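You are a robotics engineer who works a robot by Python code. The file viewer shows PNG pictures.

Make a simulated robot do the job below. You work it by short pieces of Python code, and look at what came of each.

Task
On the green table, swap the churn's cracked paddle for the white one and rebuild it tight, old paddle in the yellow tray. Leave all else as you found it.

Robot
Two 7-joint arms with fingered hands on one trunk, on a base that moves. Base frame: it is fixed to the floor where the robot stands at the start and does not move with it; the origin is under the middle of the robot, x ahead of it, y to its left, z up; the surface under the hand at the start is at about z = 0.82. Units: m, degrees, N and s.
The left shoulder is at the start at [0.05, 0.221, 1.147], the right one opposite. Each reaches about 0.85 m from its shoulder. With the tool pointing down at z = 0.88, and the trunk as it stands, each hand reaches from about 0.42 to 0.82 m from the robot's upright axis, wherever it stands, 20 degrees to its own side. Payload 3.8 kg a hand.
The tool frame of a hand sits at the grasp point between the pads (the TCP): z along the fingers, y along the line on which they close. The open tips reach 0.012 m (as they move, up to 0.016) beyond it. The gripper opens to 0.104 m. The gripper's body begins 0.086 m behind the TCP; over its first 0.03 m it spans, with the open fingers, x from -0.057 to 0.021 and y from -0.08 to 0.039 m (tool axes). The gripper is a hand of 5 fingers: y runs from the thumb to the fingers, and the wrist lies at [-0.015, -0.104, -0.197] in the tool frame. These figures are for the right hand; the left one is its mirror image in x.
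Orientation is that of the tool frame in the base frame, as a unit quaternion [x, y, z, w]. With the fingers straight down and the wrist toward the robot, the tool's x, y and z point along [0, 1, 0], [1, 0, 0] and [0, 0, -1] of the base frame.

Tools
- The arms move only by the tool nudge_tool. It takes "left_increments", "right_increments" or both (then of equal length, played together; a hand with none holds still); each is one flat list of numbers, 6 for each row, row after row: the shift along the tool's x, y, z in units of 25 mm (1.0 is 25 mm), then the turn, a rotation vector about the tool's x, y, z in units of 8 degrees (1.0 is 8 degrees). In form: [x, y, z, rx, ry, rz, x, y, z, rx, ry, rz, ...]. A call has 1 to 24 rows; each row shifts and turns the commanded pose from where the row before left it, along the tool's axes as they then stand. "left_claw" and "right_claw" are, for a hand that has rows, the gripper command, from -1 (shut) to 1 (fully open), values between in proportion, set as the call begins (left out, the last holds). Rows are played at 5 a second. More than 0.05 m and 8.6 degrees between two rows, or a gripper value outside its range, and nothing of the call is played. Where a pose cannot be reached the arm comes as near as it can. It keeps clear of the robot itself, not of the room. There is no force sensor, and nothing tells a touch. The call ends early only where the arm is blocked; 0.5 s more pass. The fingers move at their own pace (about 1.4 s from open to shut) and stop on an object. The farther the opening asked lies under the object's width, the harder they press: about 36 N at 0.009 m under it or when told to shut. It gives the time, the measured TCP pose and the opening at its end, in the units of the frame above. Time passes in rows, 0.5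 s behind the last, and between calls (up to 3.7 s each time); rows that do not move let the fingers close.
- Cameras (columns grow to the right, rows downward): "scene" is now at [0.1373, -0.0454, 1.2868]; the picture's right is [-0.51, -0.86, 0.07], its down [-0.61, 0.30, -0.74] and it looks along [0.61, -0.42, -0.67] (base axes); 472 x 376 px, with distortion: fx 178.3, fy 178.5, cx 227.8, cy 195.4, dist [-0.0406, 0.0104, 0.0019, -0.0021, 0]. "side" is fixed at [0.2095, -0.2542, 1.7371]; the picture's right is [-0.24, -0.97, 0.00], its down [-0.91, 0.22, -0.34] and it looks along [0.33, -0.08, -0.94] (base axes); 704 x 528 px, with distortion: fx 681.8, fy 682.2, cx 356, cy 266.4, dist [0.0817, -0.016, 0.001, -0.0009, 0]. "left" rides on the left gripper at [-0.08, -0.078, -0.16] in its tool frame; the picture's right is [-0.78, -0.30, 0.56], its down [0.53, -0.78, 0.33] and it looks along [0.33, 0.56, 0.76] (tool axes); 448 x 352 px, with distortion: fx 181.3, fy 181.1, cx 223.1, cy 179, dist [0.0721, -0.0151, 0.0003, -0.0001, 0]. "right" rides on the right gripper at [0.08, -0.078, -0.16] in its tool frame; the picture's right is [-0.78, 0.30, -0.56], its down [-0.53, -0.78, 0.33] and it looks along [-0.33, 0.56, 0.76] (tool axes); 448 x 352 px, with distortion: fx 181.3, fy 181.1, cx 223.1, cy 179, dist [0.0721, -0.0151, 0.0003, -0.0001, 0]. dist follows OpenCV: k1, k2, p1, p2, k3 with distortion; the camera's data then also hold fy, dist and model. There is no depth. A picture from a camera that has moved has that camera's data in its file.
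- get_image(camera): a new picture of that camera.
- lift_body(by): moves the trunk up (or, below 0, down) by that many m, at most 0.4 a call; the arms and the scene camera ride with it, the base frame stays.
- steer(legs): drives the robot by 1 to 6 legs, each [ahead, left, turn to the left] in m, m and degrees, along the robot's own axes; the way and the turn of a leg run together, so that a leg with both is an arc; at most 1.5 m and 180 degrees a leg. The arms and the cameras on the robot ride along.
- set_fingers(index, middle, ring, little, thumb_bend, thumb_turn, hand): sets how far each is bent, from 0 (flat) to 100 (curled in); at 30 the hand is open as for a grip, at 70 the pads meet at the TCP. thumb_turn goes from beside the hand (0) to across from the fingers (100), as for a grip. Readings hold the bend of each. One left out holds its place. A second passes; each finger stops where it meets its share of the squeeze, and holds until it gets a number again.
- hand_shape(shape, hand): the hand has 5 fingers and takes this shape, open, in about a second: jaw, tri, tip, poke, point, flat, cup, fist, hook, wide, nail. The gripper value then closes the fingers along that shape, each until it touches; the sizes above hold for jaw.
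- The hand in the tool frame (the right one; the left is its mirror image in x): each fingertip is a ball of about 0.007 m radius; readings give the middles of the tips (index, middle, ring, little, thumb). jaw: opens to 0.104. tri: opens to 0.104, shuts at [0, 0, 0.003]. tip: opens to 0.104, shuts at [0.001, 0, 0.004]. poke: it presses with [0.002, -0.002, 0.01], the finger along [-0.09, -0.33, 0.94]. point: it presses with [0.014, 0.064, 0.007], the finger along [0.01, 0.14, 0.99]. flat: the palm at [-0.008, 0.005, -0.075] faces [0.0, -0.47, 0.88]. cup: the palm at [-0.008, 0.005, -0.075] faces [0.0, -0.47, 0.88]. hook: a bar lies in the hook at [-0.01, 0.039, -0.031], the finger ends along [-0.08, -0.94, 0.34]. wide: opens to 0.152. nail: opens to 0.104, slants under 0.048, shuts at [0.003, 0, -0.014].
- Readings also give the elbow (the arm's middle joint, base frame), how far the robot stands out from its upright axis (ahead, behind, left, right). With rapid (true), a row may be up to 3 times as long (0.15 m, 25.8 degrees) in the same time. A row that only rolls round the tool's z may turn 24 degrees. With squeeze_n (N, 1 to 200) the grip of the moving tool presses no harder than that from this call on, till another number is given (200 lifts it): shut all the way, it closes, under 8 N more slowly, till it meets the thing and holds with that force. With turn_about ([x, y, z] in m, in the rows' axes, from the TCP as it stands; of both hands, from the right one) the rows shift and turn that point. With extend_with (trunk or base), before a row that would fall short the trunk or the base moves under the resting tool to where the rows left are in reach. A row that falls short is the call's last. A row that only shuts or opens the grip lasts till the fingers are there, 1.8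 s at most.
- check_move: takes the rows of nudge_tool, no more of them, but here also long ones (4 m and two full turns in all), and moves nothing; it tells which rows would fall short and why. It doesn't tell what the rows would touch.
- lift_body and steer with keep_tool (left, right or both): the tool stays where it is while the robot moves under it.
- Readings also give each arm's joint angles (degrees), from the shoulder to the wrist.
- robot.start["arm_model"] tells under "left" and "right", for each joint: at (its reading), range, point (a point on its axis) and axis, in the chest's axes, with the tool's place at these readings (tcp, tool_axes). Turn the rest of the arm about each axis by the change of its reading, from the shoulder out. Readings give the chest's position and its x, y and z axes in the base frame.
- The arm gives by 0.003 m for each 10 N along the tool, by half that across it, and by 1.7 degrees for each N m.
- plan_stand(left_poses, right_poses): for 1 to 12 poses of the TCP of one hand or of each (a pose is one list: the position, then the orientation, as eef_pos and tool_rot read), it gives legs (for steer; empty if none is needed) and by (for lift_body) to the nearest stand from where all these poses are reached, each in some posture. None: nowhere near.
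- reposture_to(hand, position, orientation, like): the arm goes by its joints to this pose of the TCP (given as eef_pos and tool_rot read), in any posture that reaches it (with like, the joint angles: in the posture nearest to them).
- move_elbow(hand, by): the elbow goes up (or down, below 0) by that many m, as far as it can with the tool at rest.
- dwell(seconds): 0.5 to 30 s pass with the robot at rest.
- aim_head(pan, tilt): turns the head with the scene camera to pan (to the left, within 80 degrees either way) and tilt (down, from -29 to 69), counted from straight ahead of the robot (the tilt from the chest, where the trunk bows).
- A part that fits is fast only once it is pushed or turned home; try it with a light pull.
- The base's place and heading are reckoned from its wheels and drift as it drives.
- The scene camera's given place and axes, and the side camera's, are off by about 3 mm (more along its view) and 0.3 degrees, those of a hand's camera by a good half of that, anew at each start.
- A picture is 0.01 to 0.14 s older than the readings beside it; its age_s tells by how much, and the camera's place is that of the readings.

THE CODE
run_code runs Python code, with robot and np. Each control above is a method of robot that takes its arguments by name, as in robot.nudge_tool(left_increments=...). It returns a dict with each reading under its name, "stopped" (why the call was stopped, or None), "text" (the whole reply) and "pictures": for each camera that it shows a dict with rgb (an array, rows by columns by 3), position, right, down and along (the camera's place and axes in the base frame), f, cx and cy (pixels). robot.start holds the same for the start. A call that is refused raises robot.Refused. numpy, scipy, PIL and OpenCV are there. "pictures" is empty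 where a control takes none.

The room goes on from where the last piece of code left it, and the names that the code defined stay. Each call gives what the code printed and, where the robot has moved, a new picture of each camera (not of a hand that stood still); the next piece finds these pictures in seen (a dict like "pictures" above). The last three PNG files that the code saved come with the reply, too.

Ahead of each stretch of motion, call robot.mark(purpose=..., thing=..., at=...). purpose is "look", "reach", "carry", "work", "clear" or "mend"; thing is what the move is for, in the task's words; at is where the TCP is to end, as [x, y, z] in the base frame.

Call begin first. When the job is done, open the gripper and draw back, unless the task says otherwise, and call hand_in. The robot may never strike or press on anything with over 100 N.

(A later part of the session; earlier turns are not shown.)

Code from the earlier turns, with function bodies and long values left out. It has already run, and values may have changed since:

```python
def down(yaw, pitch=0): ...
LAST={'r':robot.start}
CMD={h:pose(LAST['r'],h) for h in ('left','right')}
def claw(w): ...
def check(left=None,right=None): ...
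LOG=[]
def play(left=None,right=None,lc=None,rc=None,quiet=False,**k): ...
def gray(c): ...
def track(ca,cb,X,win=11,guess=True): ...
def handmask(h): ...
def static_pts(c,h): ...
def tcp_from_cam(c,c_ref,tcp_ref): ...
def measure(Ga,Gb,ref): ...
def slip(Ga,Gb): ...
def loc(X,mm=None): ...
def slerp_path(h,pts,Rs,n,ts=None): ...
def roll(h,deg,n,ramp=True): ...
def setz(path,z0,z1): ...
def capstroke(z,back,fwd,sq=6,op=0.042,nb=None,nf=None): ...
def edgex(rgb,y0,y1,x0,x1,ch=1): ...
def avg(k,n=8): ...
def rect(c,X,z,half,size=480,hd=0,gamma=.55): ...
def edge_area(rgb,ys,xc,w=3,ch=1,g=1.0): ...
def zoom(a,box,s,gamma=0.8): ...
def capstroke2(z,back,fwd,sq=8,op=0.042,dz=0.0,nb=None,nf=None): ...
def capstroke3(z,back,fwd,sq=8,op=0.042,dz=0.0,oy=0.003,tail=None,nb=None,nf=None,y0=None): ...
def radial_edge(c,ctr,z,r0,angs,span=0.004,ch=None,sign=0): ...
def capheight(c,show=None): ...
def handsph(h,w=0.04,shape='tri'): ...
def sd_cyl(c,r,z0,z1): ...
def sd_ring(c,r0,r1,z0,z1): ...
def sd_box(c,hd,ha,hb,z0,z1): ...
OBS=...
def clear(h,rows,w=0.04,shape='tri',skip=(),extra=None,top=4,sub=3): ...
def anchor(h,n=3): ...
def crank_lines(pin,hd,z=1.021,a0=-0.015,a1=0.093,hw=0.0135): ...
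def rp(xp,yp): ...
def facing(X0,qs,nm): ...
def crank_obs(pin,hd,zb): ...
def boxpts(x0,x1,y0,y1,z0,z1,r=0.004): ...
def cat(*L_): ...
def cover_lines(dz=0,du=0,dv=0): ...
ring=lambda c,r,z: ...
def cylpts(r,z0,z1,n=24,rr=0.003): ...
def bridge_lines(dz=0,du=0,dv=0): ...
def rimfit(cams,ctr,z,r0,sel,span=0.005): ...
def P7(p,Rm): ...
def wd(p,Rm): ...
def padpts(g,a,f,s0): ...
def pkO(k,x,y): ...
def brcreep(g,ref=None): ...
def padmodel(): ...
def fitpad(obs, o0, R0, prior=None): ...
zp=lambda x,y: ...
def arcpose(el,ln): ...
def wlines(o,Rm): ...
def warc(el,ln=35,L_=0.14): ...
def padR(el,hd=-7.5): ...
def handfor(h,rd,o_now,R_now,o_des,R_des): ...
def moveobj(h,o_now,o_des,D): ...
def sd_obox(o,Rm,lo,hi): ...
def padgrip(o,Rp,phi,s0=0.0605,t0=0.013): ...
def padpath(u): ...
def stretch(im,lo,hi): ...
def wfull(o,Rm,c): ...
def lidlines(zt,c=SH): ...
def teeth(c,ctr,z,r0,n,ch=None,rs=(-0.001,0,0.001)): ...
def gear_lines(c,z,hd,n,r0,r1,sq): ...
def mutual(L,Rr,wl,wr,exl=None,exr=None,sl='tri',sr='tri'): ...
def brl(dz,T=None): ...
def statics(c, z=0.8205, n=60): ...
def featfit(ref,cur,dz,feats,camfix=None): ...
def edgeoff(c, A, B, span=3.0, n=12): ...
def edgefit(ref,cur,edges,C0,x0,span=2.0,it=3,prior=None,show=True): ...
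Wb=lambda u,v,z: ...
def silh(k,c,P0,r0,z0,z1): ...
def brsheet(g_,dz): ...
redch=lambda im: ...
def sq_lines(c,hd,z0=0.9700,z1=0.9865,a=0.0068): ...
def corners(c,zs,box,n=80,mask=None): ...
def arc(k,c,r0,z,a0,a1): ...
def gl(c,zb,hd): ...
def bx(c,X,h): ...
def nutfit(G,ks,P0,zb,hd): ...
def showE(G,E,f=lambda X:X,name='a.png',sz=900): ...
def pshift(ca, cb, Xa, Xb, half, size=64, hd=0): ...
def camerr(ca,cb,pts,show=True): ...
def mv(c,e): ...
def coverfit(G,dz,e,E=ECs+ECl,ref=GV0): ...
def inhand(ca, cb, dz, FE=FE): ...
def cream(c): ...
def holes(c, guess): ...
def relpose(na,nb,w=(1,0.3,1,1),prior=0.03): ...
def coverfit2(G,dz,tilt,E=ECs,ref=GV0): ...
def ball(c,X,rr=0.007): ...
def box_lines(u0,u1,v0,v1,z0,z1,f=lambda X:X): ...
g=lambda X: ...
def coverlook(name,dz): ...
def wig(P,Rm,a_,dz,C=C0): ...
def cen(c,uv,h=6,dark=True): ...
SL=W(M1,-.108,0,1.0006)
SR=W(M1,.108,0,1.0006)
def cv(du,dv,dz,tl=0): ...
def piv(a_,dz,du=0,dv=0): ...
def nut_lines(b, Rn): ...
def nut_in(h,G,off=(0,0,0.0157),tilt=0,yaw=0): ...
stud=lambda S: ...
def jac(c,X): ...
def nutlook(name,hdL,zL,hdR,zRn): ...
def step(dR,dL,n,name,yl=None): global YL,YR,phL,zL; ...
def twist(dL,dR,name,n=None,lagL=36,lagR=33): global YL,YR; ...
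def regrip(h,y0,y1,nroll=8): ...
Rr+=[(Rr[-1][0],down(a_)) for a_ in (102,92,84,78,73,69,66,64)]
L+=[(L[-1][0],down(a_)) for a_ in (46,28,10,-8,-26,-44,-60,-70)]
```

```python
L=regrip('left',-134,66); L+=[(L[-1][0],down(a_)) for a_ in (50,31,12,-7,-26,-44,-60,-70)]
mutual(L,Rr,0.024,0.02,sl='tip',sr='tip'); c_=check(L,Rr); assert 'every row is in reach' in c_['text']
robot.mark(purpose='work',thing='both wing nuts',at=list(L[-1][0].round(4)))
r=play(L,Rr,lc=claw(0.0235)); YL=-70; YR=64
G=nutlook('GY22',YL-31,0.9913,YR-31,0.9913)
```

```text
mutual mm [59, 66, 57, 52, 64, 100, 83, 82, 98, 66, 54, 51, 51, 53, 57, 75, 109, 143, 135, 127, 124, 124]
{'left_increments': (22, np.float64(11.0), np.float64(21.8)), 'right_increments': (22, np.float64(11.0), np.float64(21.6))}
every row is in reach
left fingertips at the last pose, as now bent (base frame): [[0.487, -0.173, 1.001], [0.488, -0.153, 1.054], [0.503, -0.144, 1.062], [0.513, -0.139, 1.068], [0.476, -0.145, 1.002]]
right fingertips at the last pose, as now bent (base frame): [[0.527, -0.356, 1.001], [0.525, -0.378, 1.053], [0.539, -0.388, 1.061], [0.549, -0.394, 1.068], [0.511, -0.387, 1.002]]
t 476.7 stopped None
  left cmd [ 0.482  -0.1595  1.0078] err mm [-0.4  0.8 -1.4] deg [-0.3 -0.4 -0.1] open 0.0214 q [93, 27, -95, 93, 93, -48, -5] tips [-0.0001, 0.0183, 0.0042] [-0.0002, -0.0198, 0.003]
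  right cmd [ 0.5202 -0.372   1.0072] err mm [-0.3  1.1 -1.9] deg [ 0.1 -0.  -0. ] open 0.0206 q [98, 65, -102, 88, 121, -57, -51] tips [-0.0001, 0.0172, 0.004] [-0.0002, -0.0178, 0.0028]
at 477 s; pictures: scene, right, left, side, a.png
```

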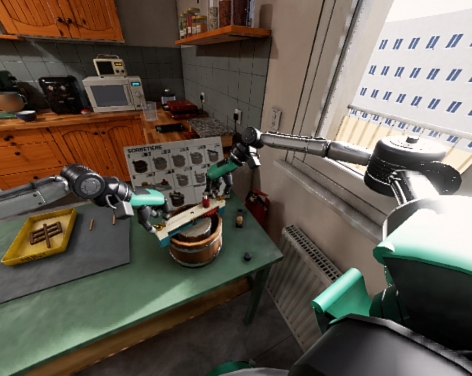

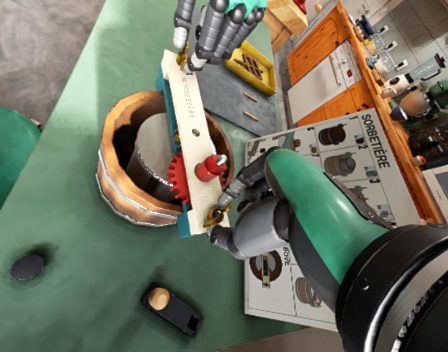

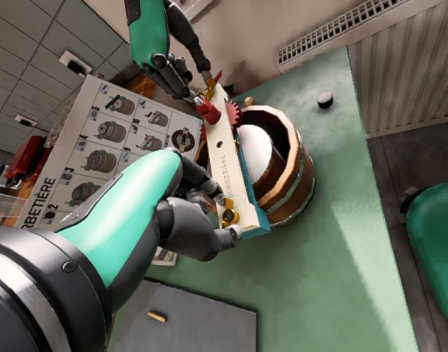

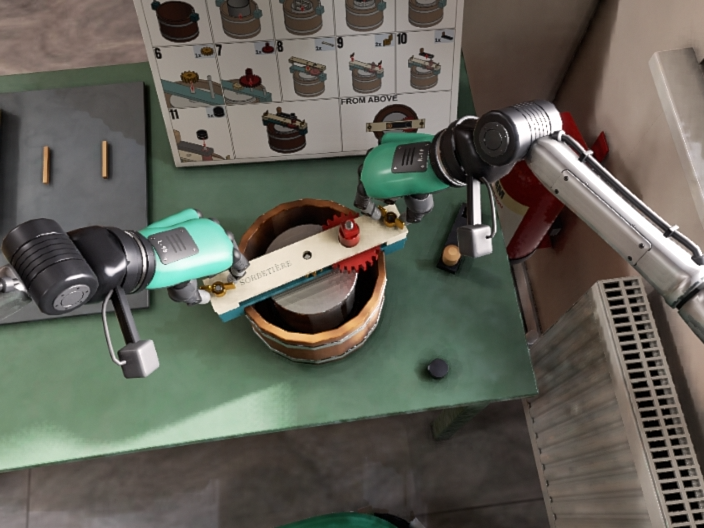

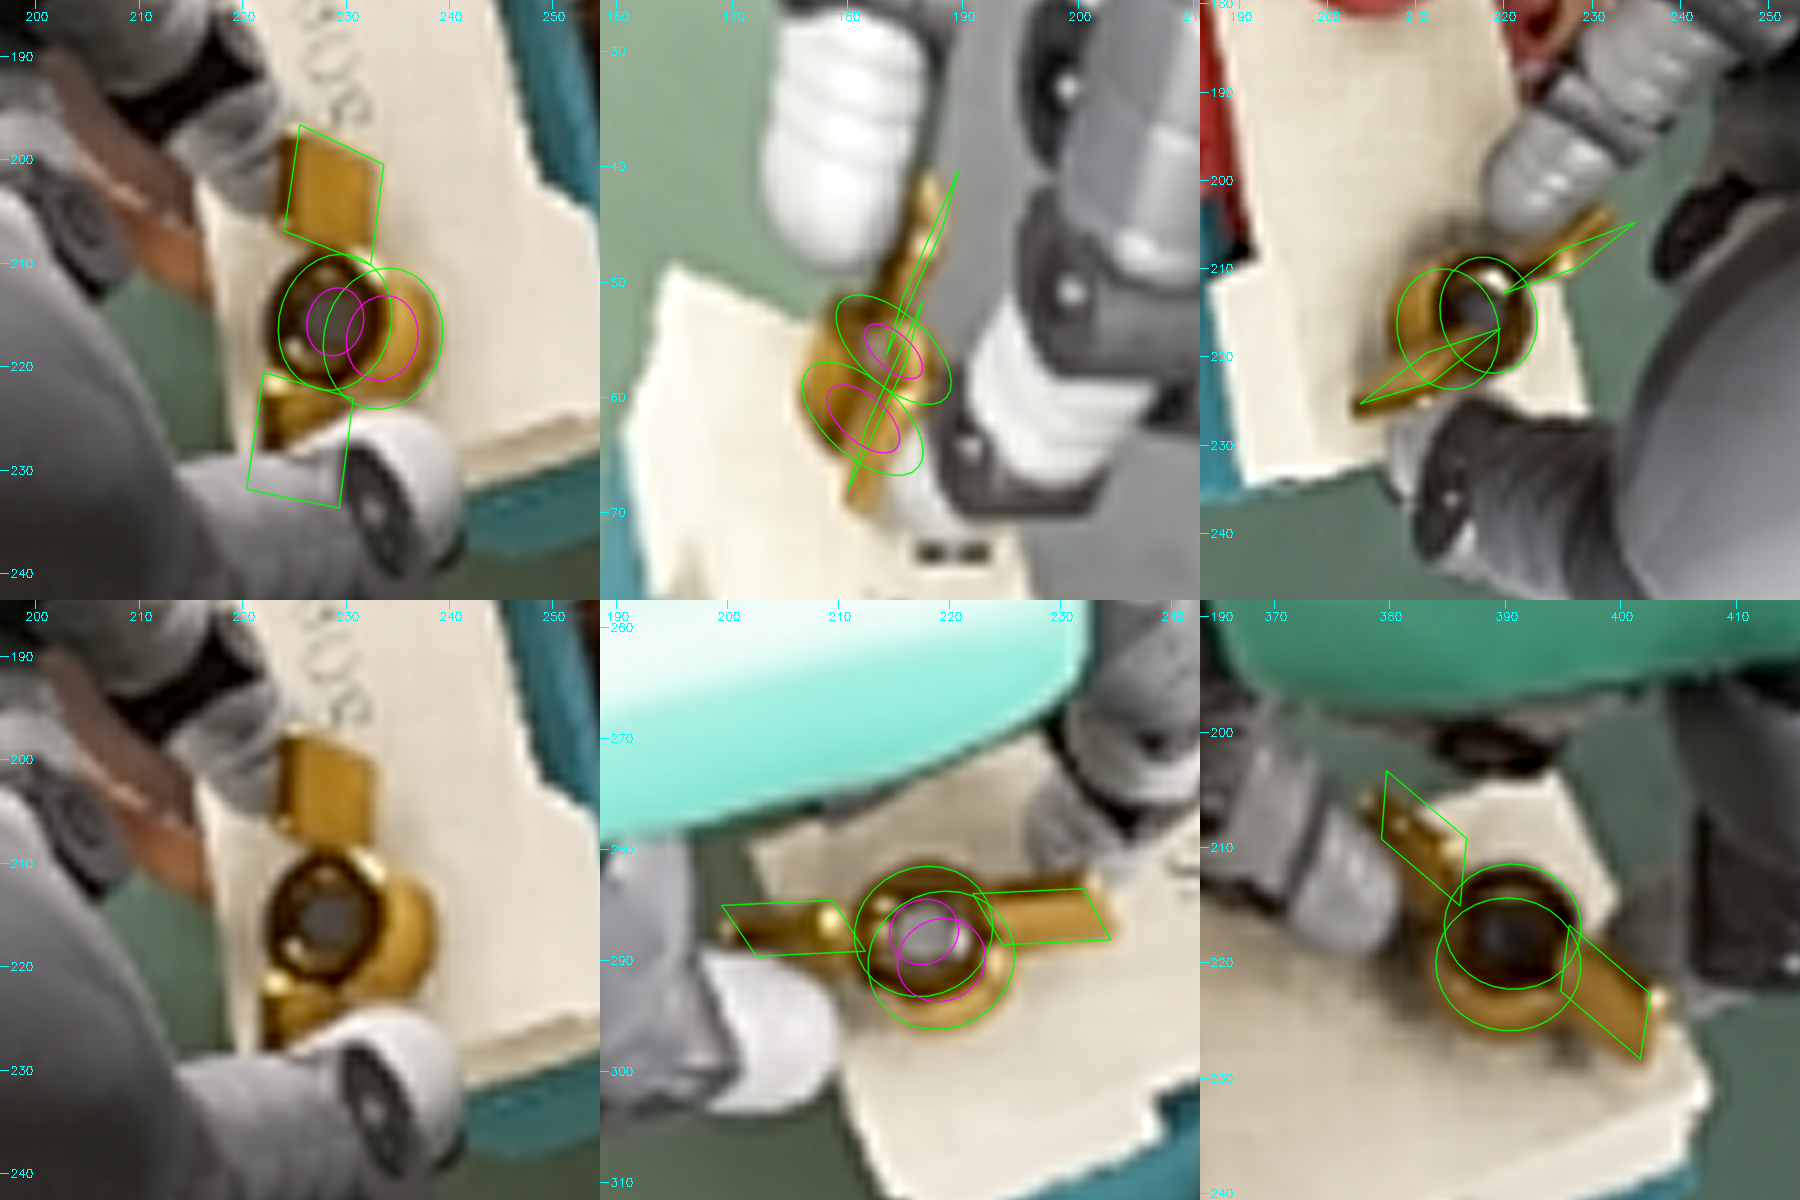

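```python
G=twist(-40,-32,'GY23',lagL=28,lagR=30)
```

```text
mutual mm [127, 131, 133, 129, 127]
t 478.9 stopped None
  left cmd [ 0.482  -0.1595  1.0078] err mm [ 0.1  0.  -3.3] deg [-0.3  0.2  0.3] open 0.02 q [87, 17, -85, 71, 115, -71, -62] tips [-0.0011, 0.0153, 0.0036] [-0.0008, -0.016, 0.002]
  right cmd [ 0.5202 -0.372   1.0072] err mm [ 0.1  0.6 -2.1] deg [-0.1  0.1  0.3] open 0.0199 q [104, 71, -108, 104, 92, -45, -1] tips [-0.0001, 0.0172, 0.004] [-0.0002, -0.0178, 0.0028]
YL -110 YR 32
at 479 s; pictures: scene, right, left, side, a.png
```

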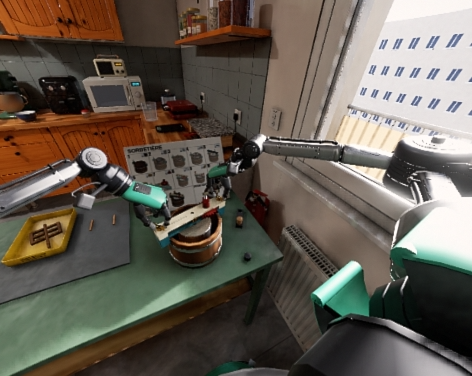

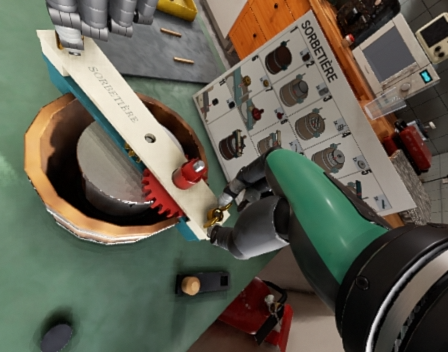

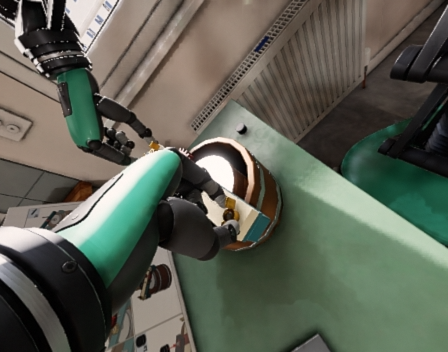

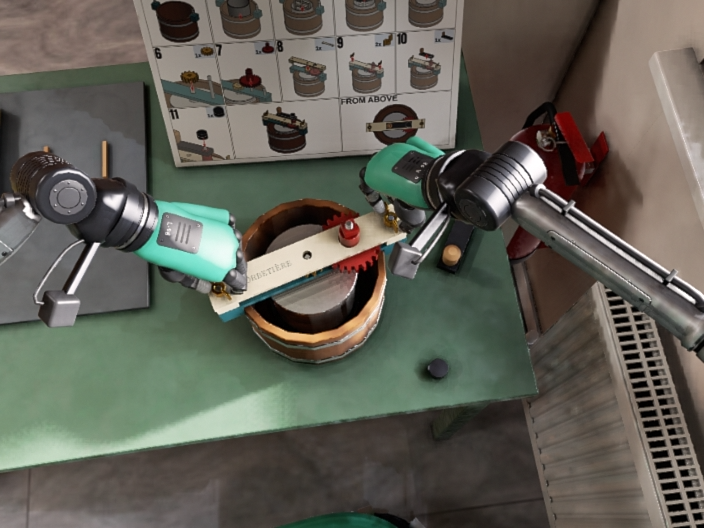

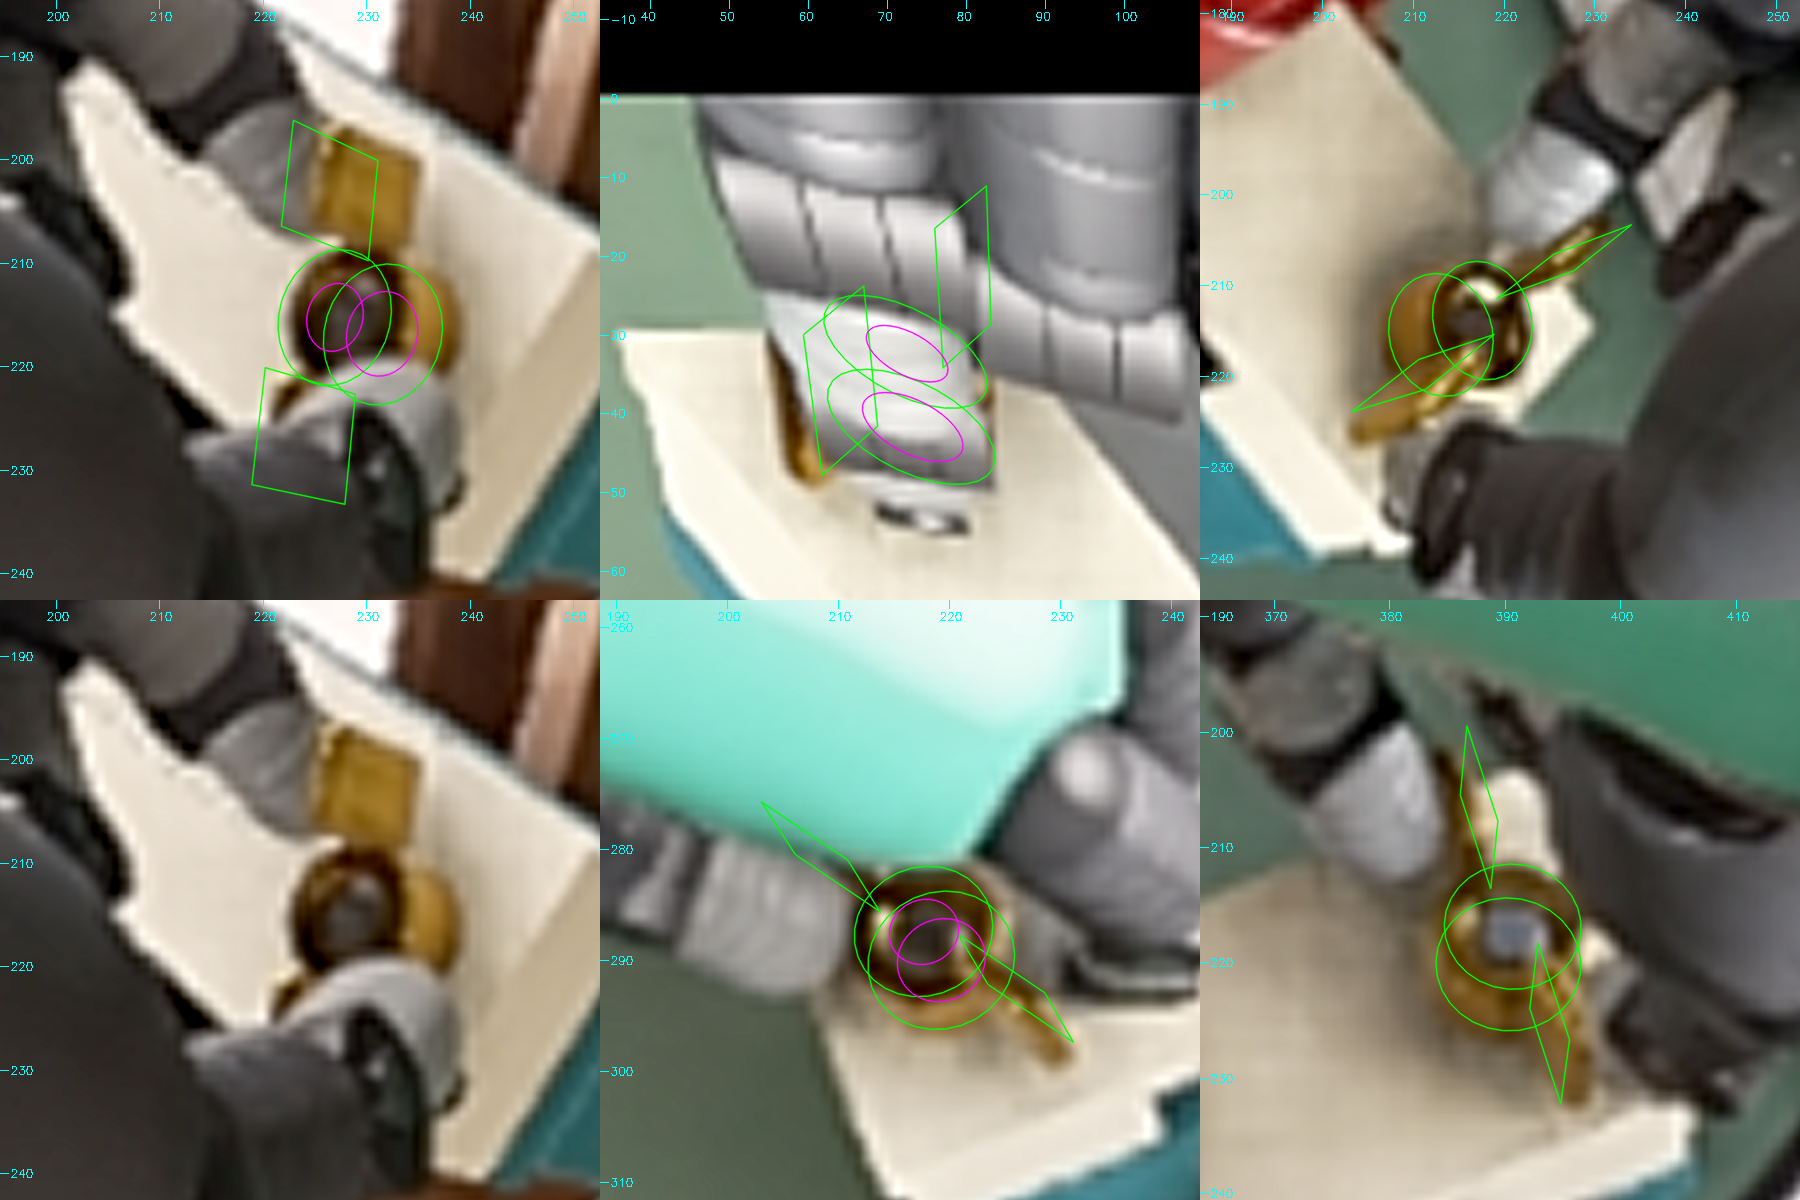

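```python
P_=CMD['left'][0]
check([(P_,down(a_)) for a_ in (-125,-135,-145,-150,-155,-160,-165)],None)
G=twist(-26,-10,'GY24',n=4,lagL=31,lagR=14)
```

```text
{'left_increments': (7, np.float64(0.0), np.float64(15.0))}
every row is in reach
left fingertips at the last pose, as now bent (base frame): [[0.467, -0.162, 1.001], [0.488, -0.166, 1.058], [0.494, -0.182, 1.067], [0.498, -0.192, 1.072], [0.497, -0.154, 1.003]]
mutual mm [126, 125, 125, 119]
t 480.2 stopped None
  left cmd [ 0.482  -0.1595  1.0078] err mm [-0.1  0.9 -1.8] deg [0.2 0.1 0.1] open 0.0246 q [86, 5, -83, 52, 118, -91, -89] tips [0.0, 0.0204, 0.0037] [-0.0005, -0.0194, 0.0036]
  right cmd [ 0.5202 -0.372   1.0072] err mm [-0.4  0.1 -2.5] deg [-0.2 -0.   0.2] open 0.0215 q [105, 72, -109, 107, 80, -46, 18] tips [0.0002, 0.0183, 0.0044] [0.0008, -0.0182, 0.0027]
YL -136 YR 22
at 480 s; pictures: scene, right, left, side, a.png
```

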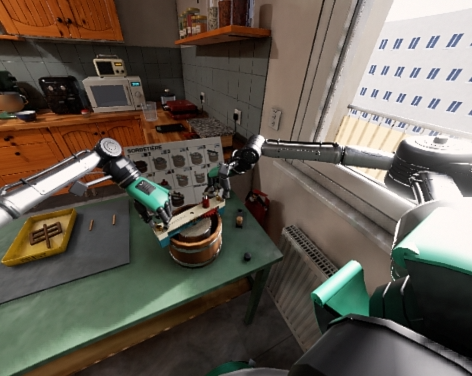

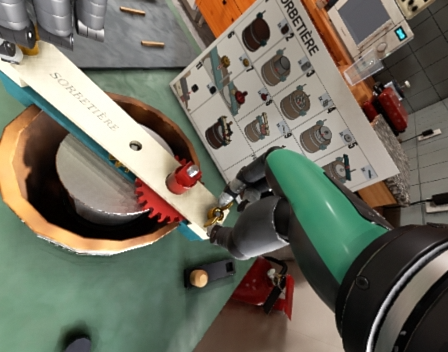

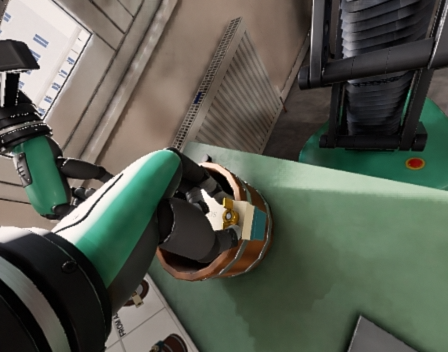

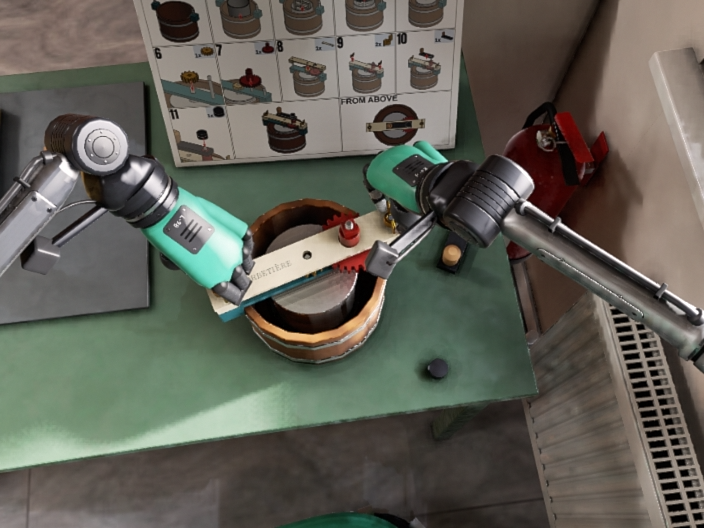

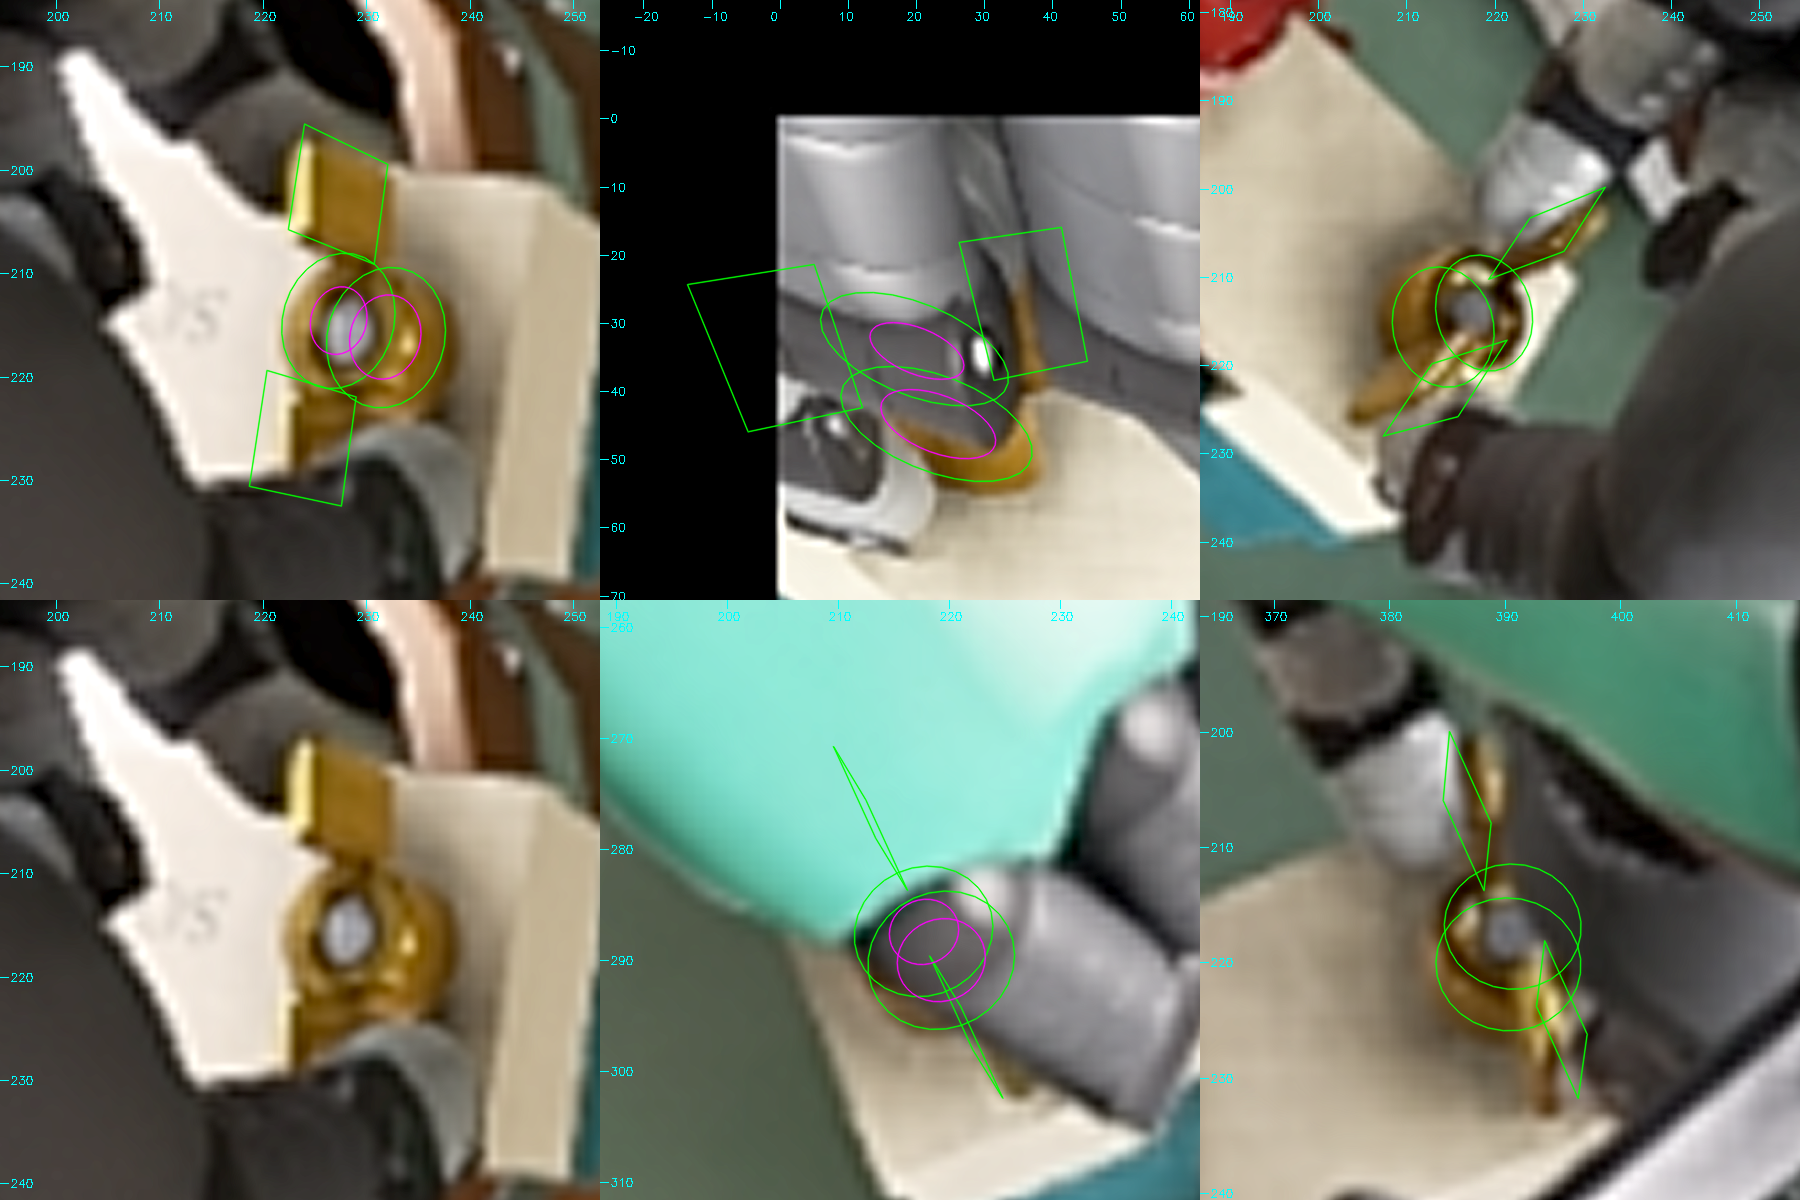

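```python
G=twist(-20,-18,'GY25',n=4,lagL=25,lagR=24)
for l in LOG[-16:]: print(l[0],l[1],l[4].round(2))
```

```text
mutual mm [108, 97, 87, 78]
t 481.5 stopped None
  left cmd [ 0.482  -0.1595  1.0078] err mm [-0.6  1.3 -2. ] deg [-0.2 -0.   0.1] open 0.0217 q [88, -7, -83, 34, 115, -105, -112] tips [0.0001, 0.0188, 0.0043] [-0.0005, -0.0194, 0.0036]
  right cmd [ 0.5202 -0.372   1.0072] err mm [ 0.1  0.4 -2.4] deg [-0.   0.2  0.5] open 0.02 q [105, 70, -108, 112, 64, -53, 47] tips [0.0006, 0.0172, 0.0033] [-0.0012, -0.0188, 0.0033]
YL -156 YR 4
465.5 right [-0.05 -0.1  -0.16]
467.2 left [-0.24  0.09 -0.22]
467.2 right [-0.07 -0.09 -0.07]
468.8 left [-0.11  0.03  0.04]
468.8 right [ 0.22 -0.13 -0.  ]
470.3 left [-0.47  0.07  0.06]
470.3 right [-0.14  0.07 -0.34]
471.7 right [ 0.01 -0.23  0.07]
476.7 left [-0.28 -0.4  -0.08]
476.7 right [ 0.11 -0.03 -0.02]
478.9 left [-0.32  0.17  0.3 ]
478.9 right [-0.1   0.06  0.26]
480.2 left [0.15 0.06 0.1 ]
480.2 right [-0.16 -0.03  0.17]
481.5 left [-0.16 -0.03  0.08]
481.5 right [-0.01  0.16  0.46]
at 482 s; pictures: scene, right, left, side, a.png
```

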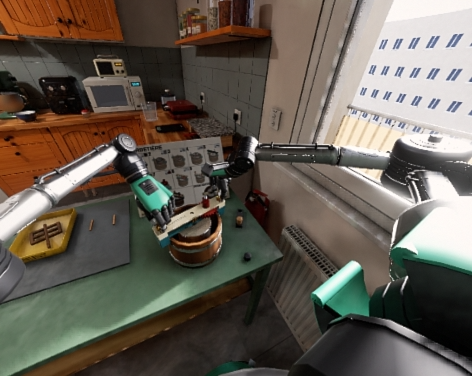

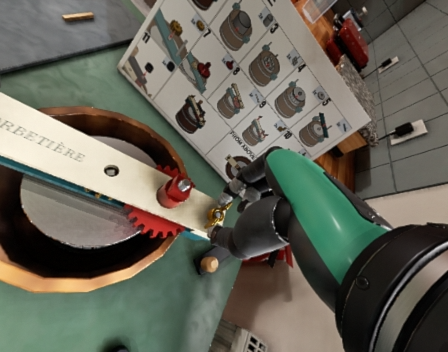

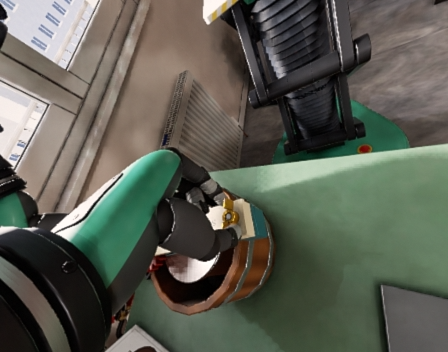

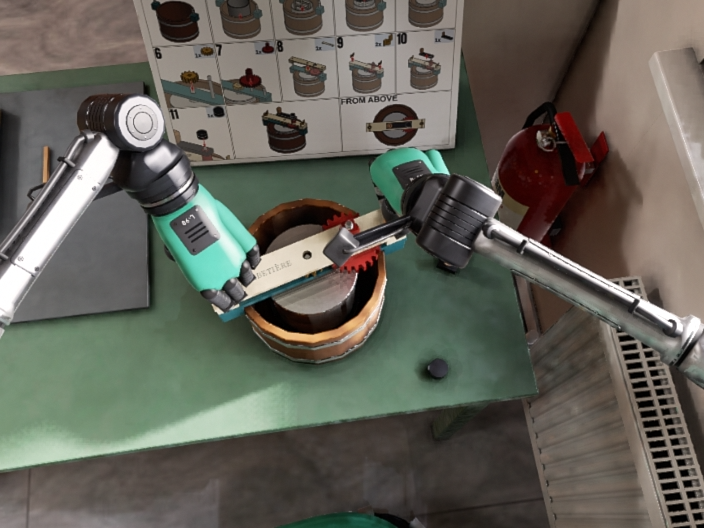

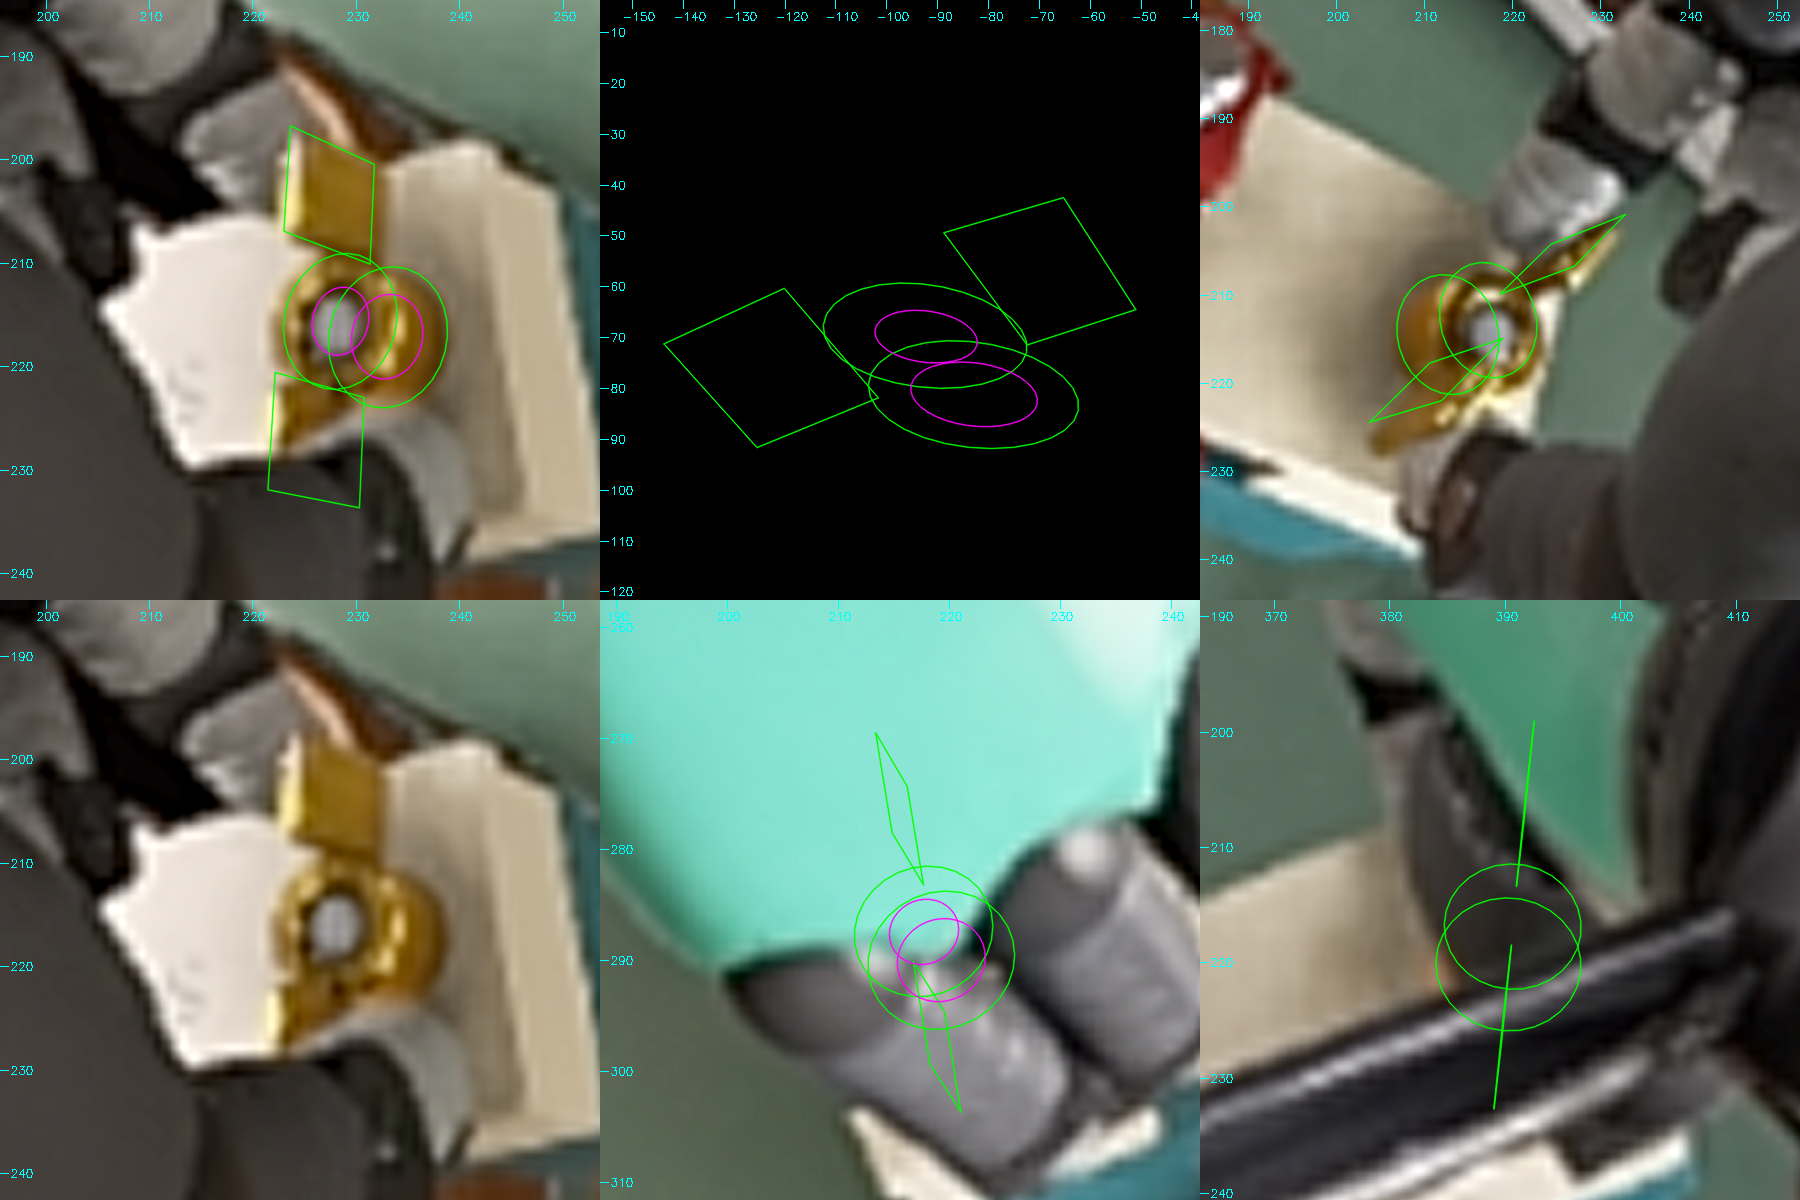

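```python
G=twist(0,-15,'GY26',n=3,lagL=25,lagR=18)
print(LOG[-1][4].round(2),LAST['r']['right_fingertips'])
```

```text
t 482.6 stopped None
  right cmd [ 0.5202 -0.372   1.0072] err mm [ 0.1  0.6 -2.2] deg [ 0.1 -0.1  0.4] open 0.0181 q [107, 67, -111, 113, 57, -62, 67] tips [0.0008, 0.0178, 0.0043] [-0.0021, -0.0196, 0.0034]
YL -156 YR -11
[ 0.07 -0.09  0.45] [[0.0008, 0.0178, 0.0043], [-0.008, -0.0032, -0.0463], [-0.0251, -0.0079, -0.0559], [-0.0366, -0.008, -0.0612], [-0.0021, -0.0196, 0.0034]]
at 483 s; pictures: scene, right, side, a.png
```

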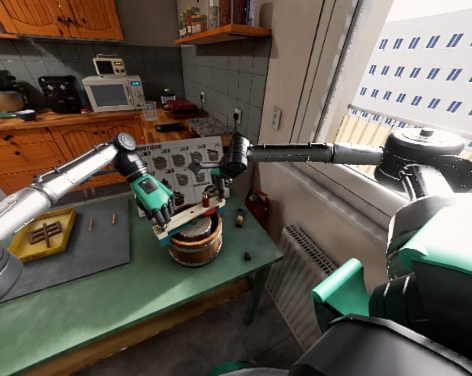

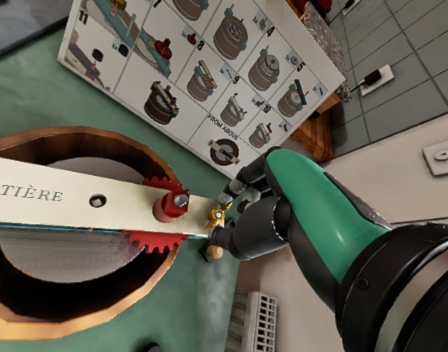

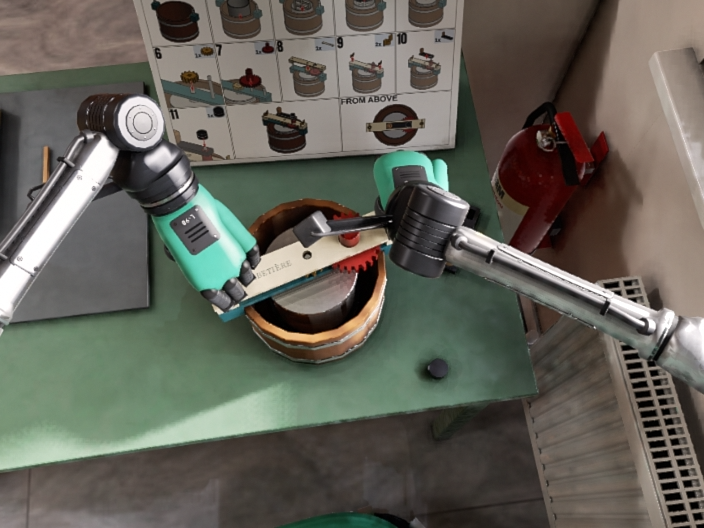

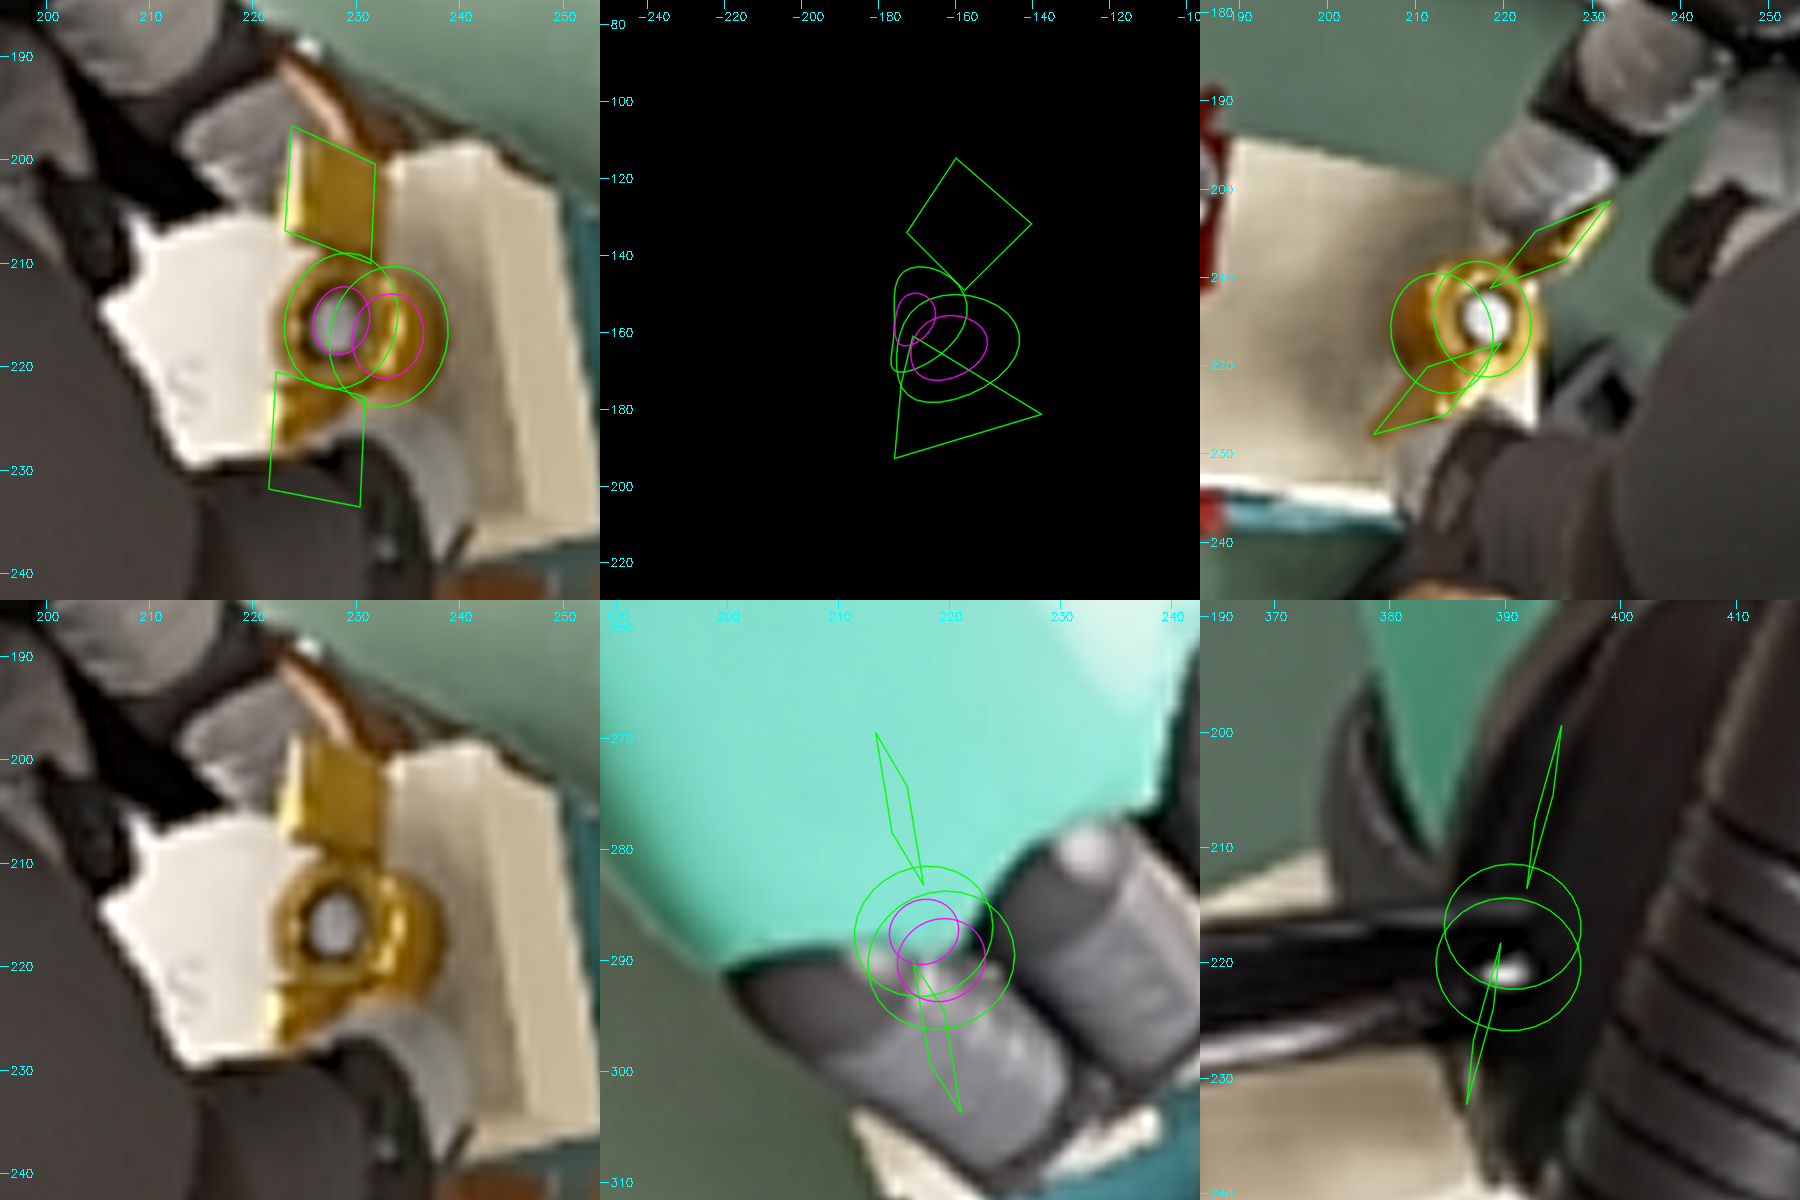

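```python
P_=CMD['right'][0]
r=play(None,[(P_,down(a_)) for a_ in (-9,-9,-13,-17,-20)],rc=claw(0.015),squeeze_n=25); YR=-20
G=nutlook('GY27',YL-25,0.9913,YR-24,0.9913)
print(LOG[-1][4].round(2),LAST['r']['right_fingertips'])
```

```text
t 484.1 stopped None
  right cmd [ 0.5202 -0.372   1.0072] err mm [-0.2  2.8 -2.9] deg [ 0.  -0.3  0.4] open 0.0126 q [106, 64, -110, 114, 55, -69, 78] tips [0.0015, 0.0124, 0.0036] [-0.0088, -0.0145, 0.002]
[ 0.04 -0.25  0.37] [[0.0015, 0.0124, 0.0036], [-0.0077, -0.0041, -0.0532], [-0.0247, -0.0061, -0.0613], [-0.0353, -0.0065, -0.0671], [-0.0088, -0.0145, 0.002]]
at 484 s; pictures: scene, right, side, a.png
```

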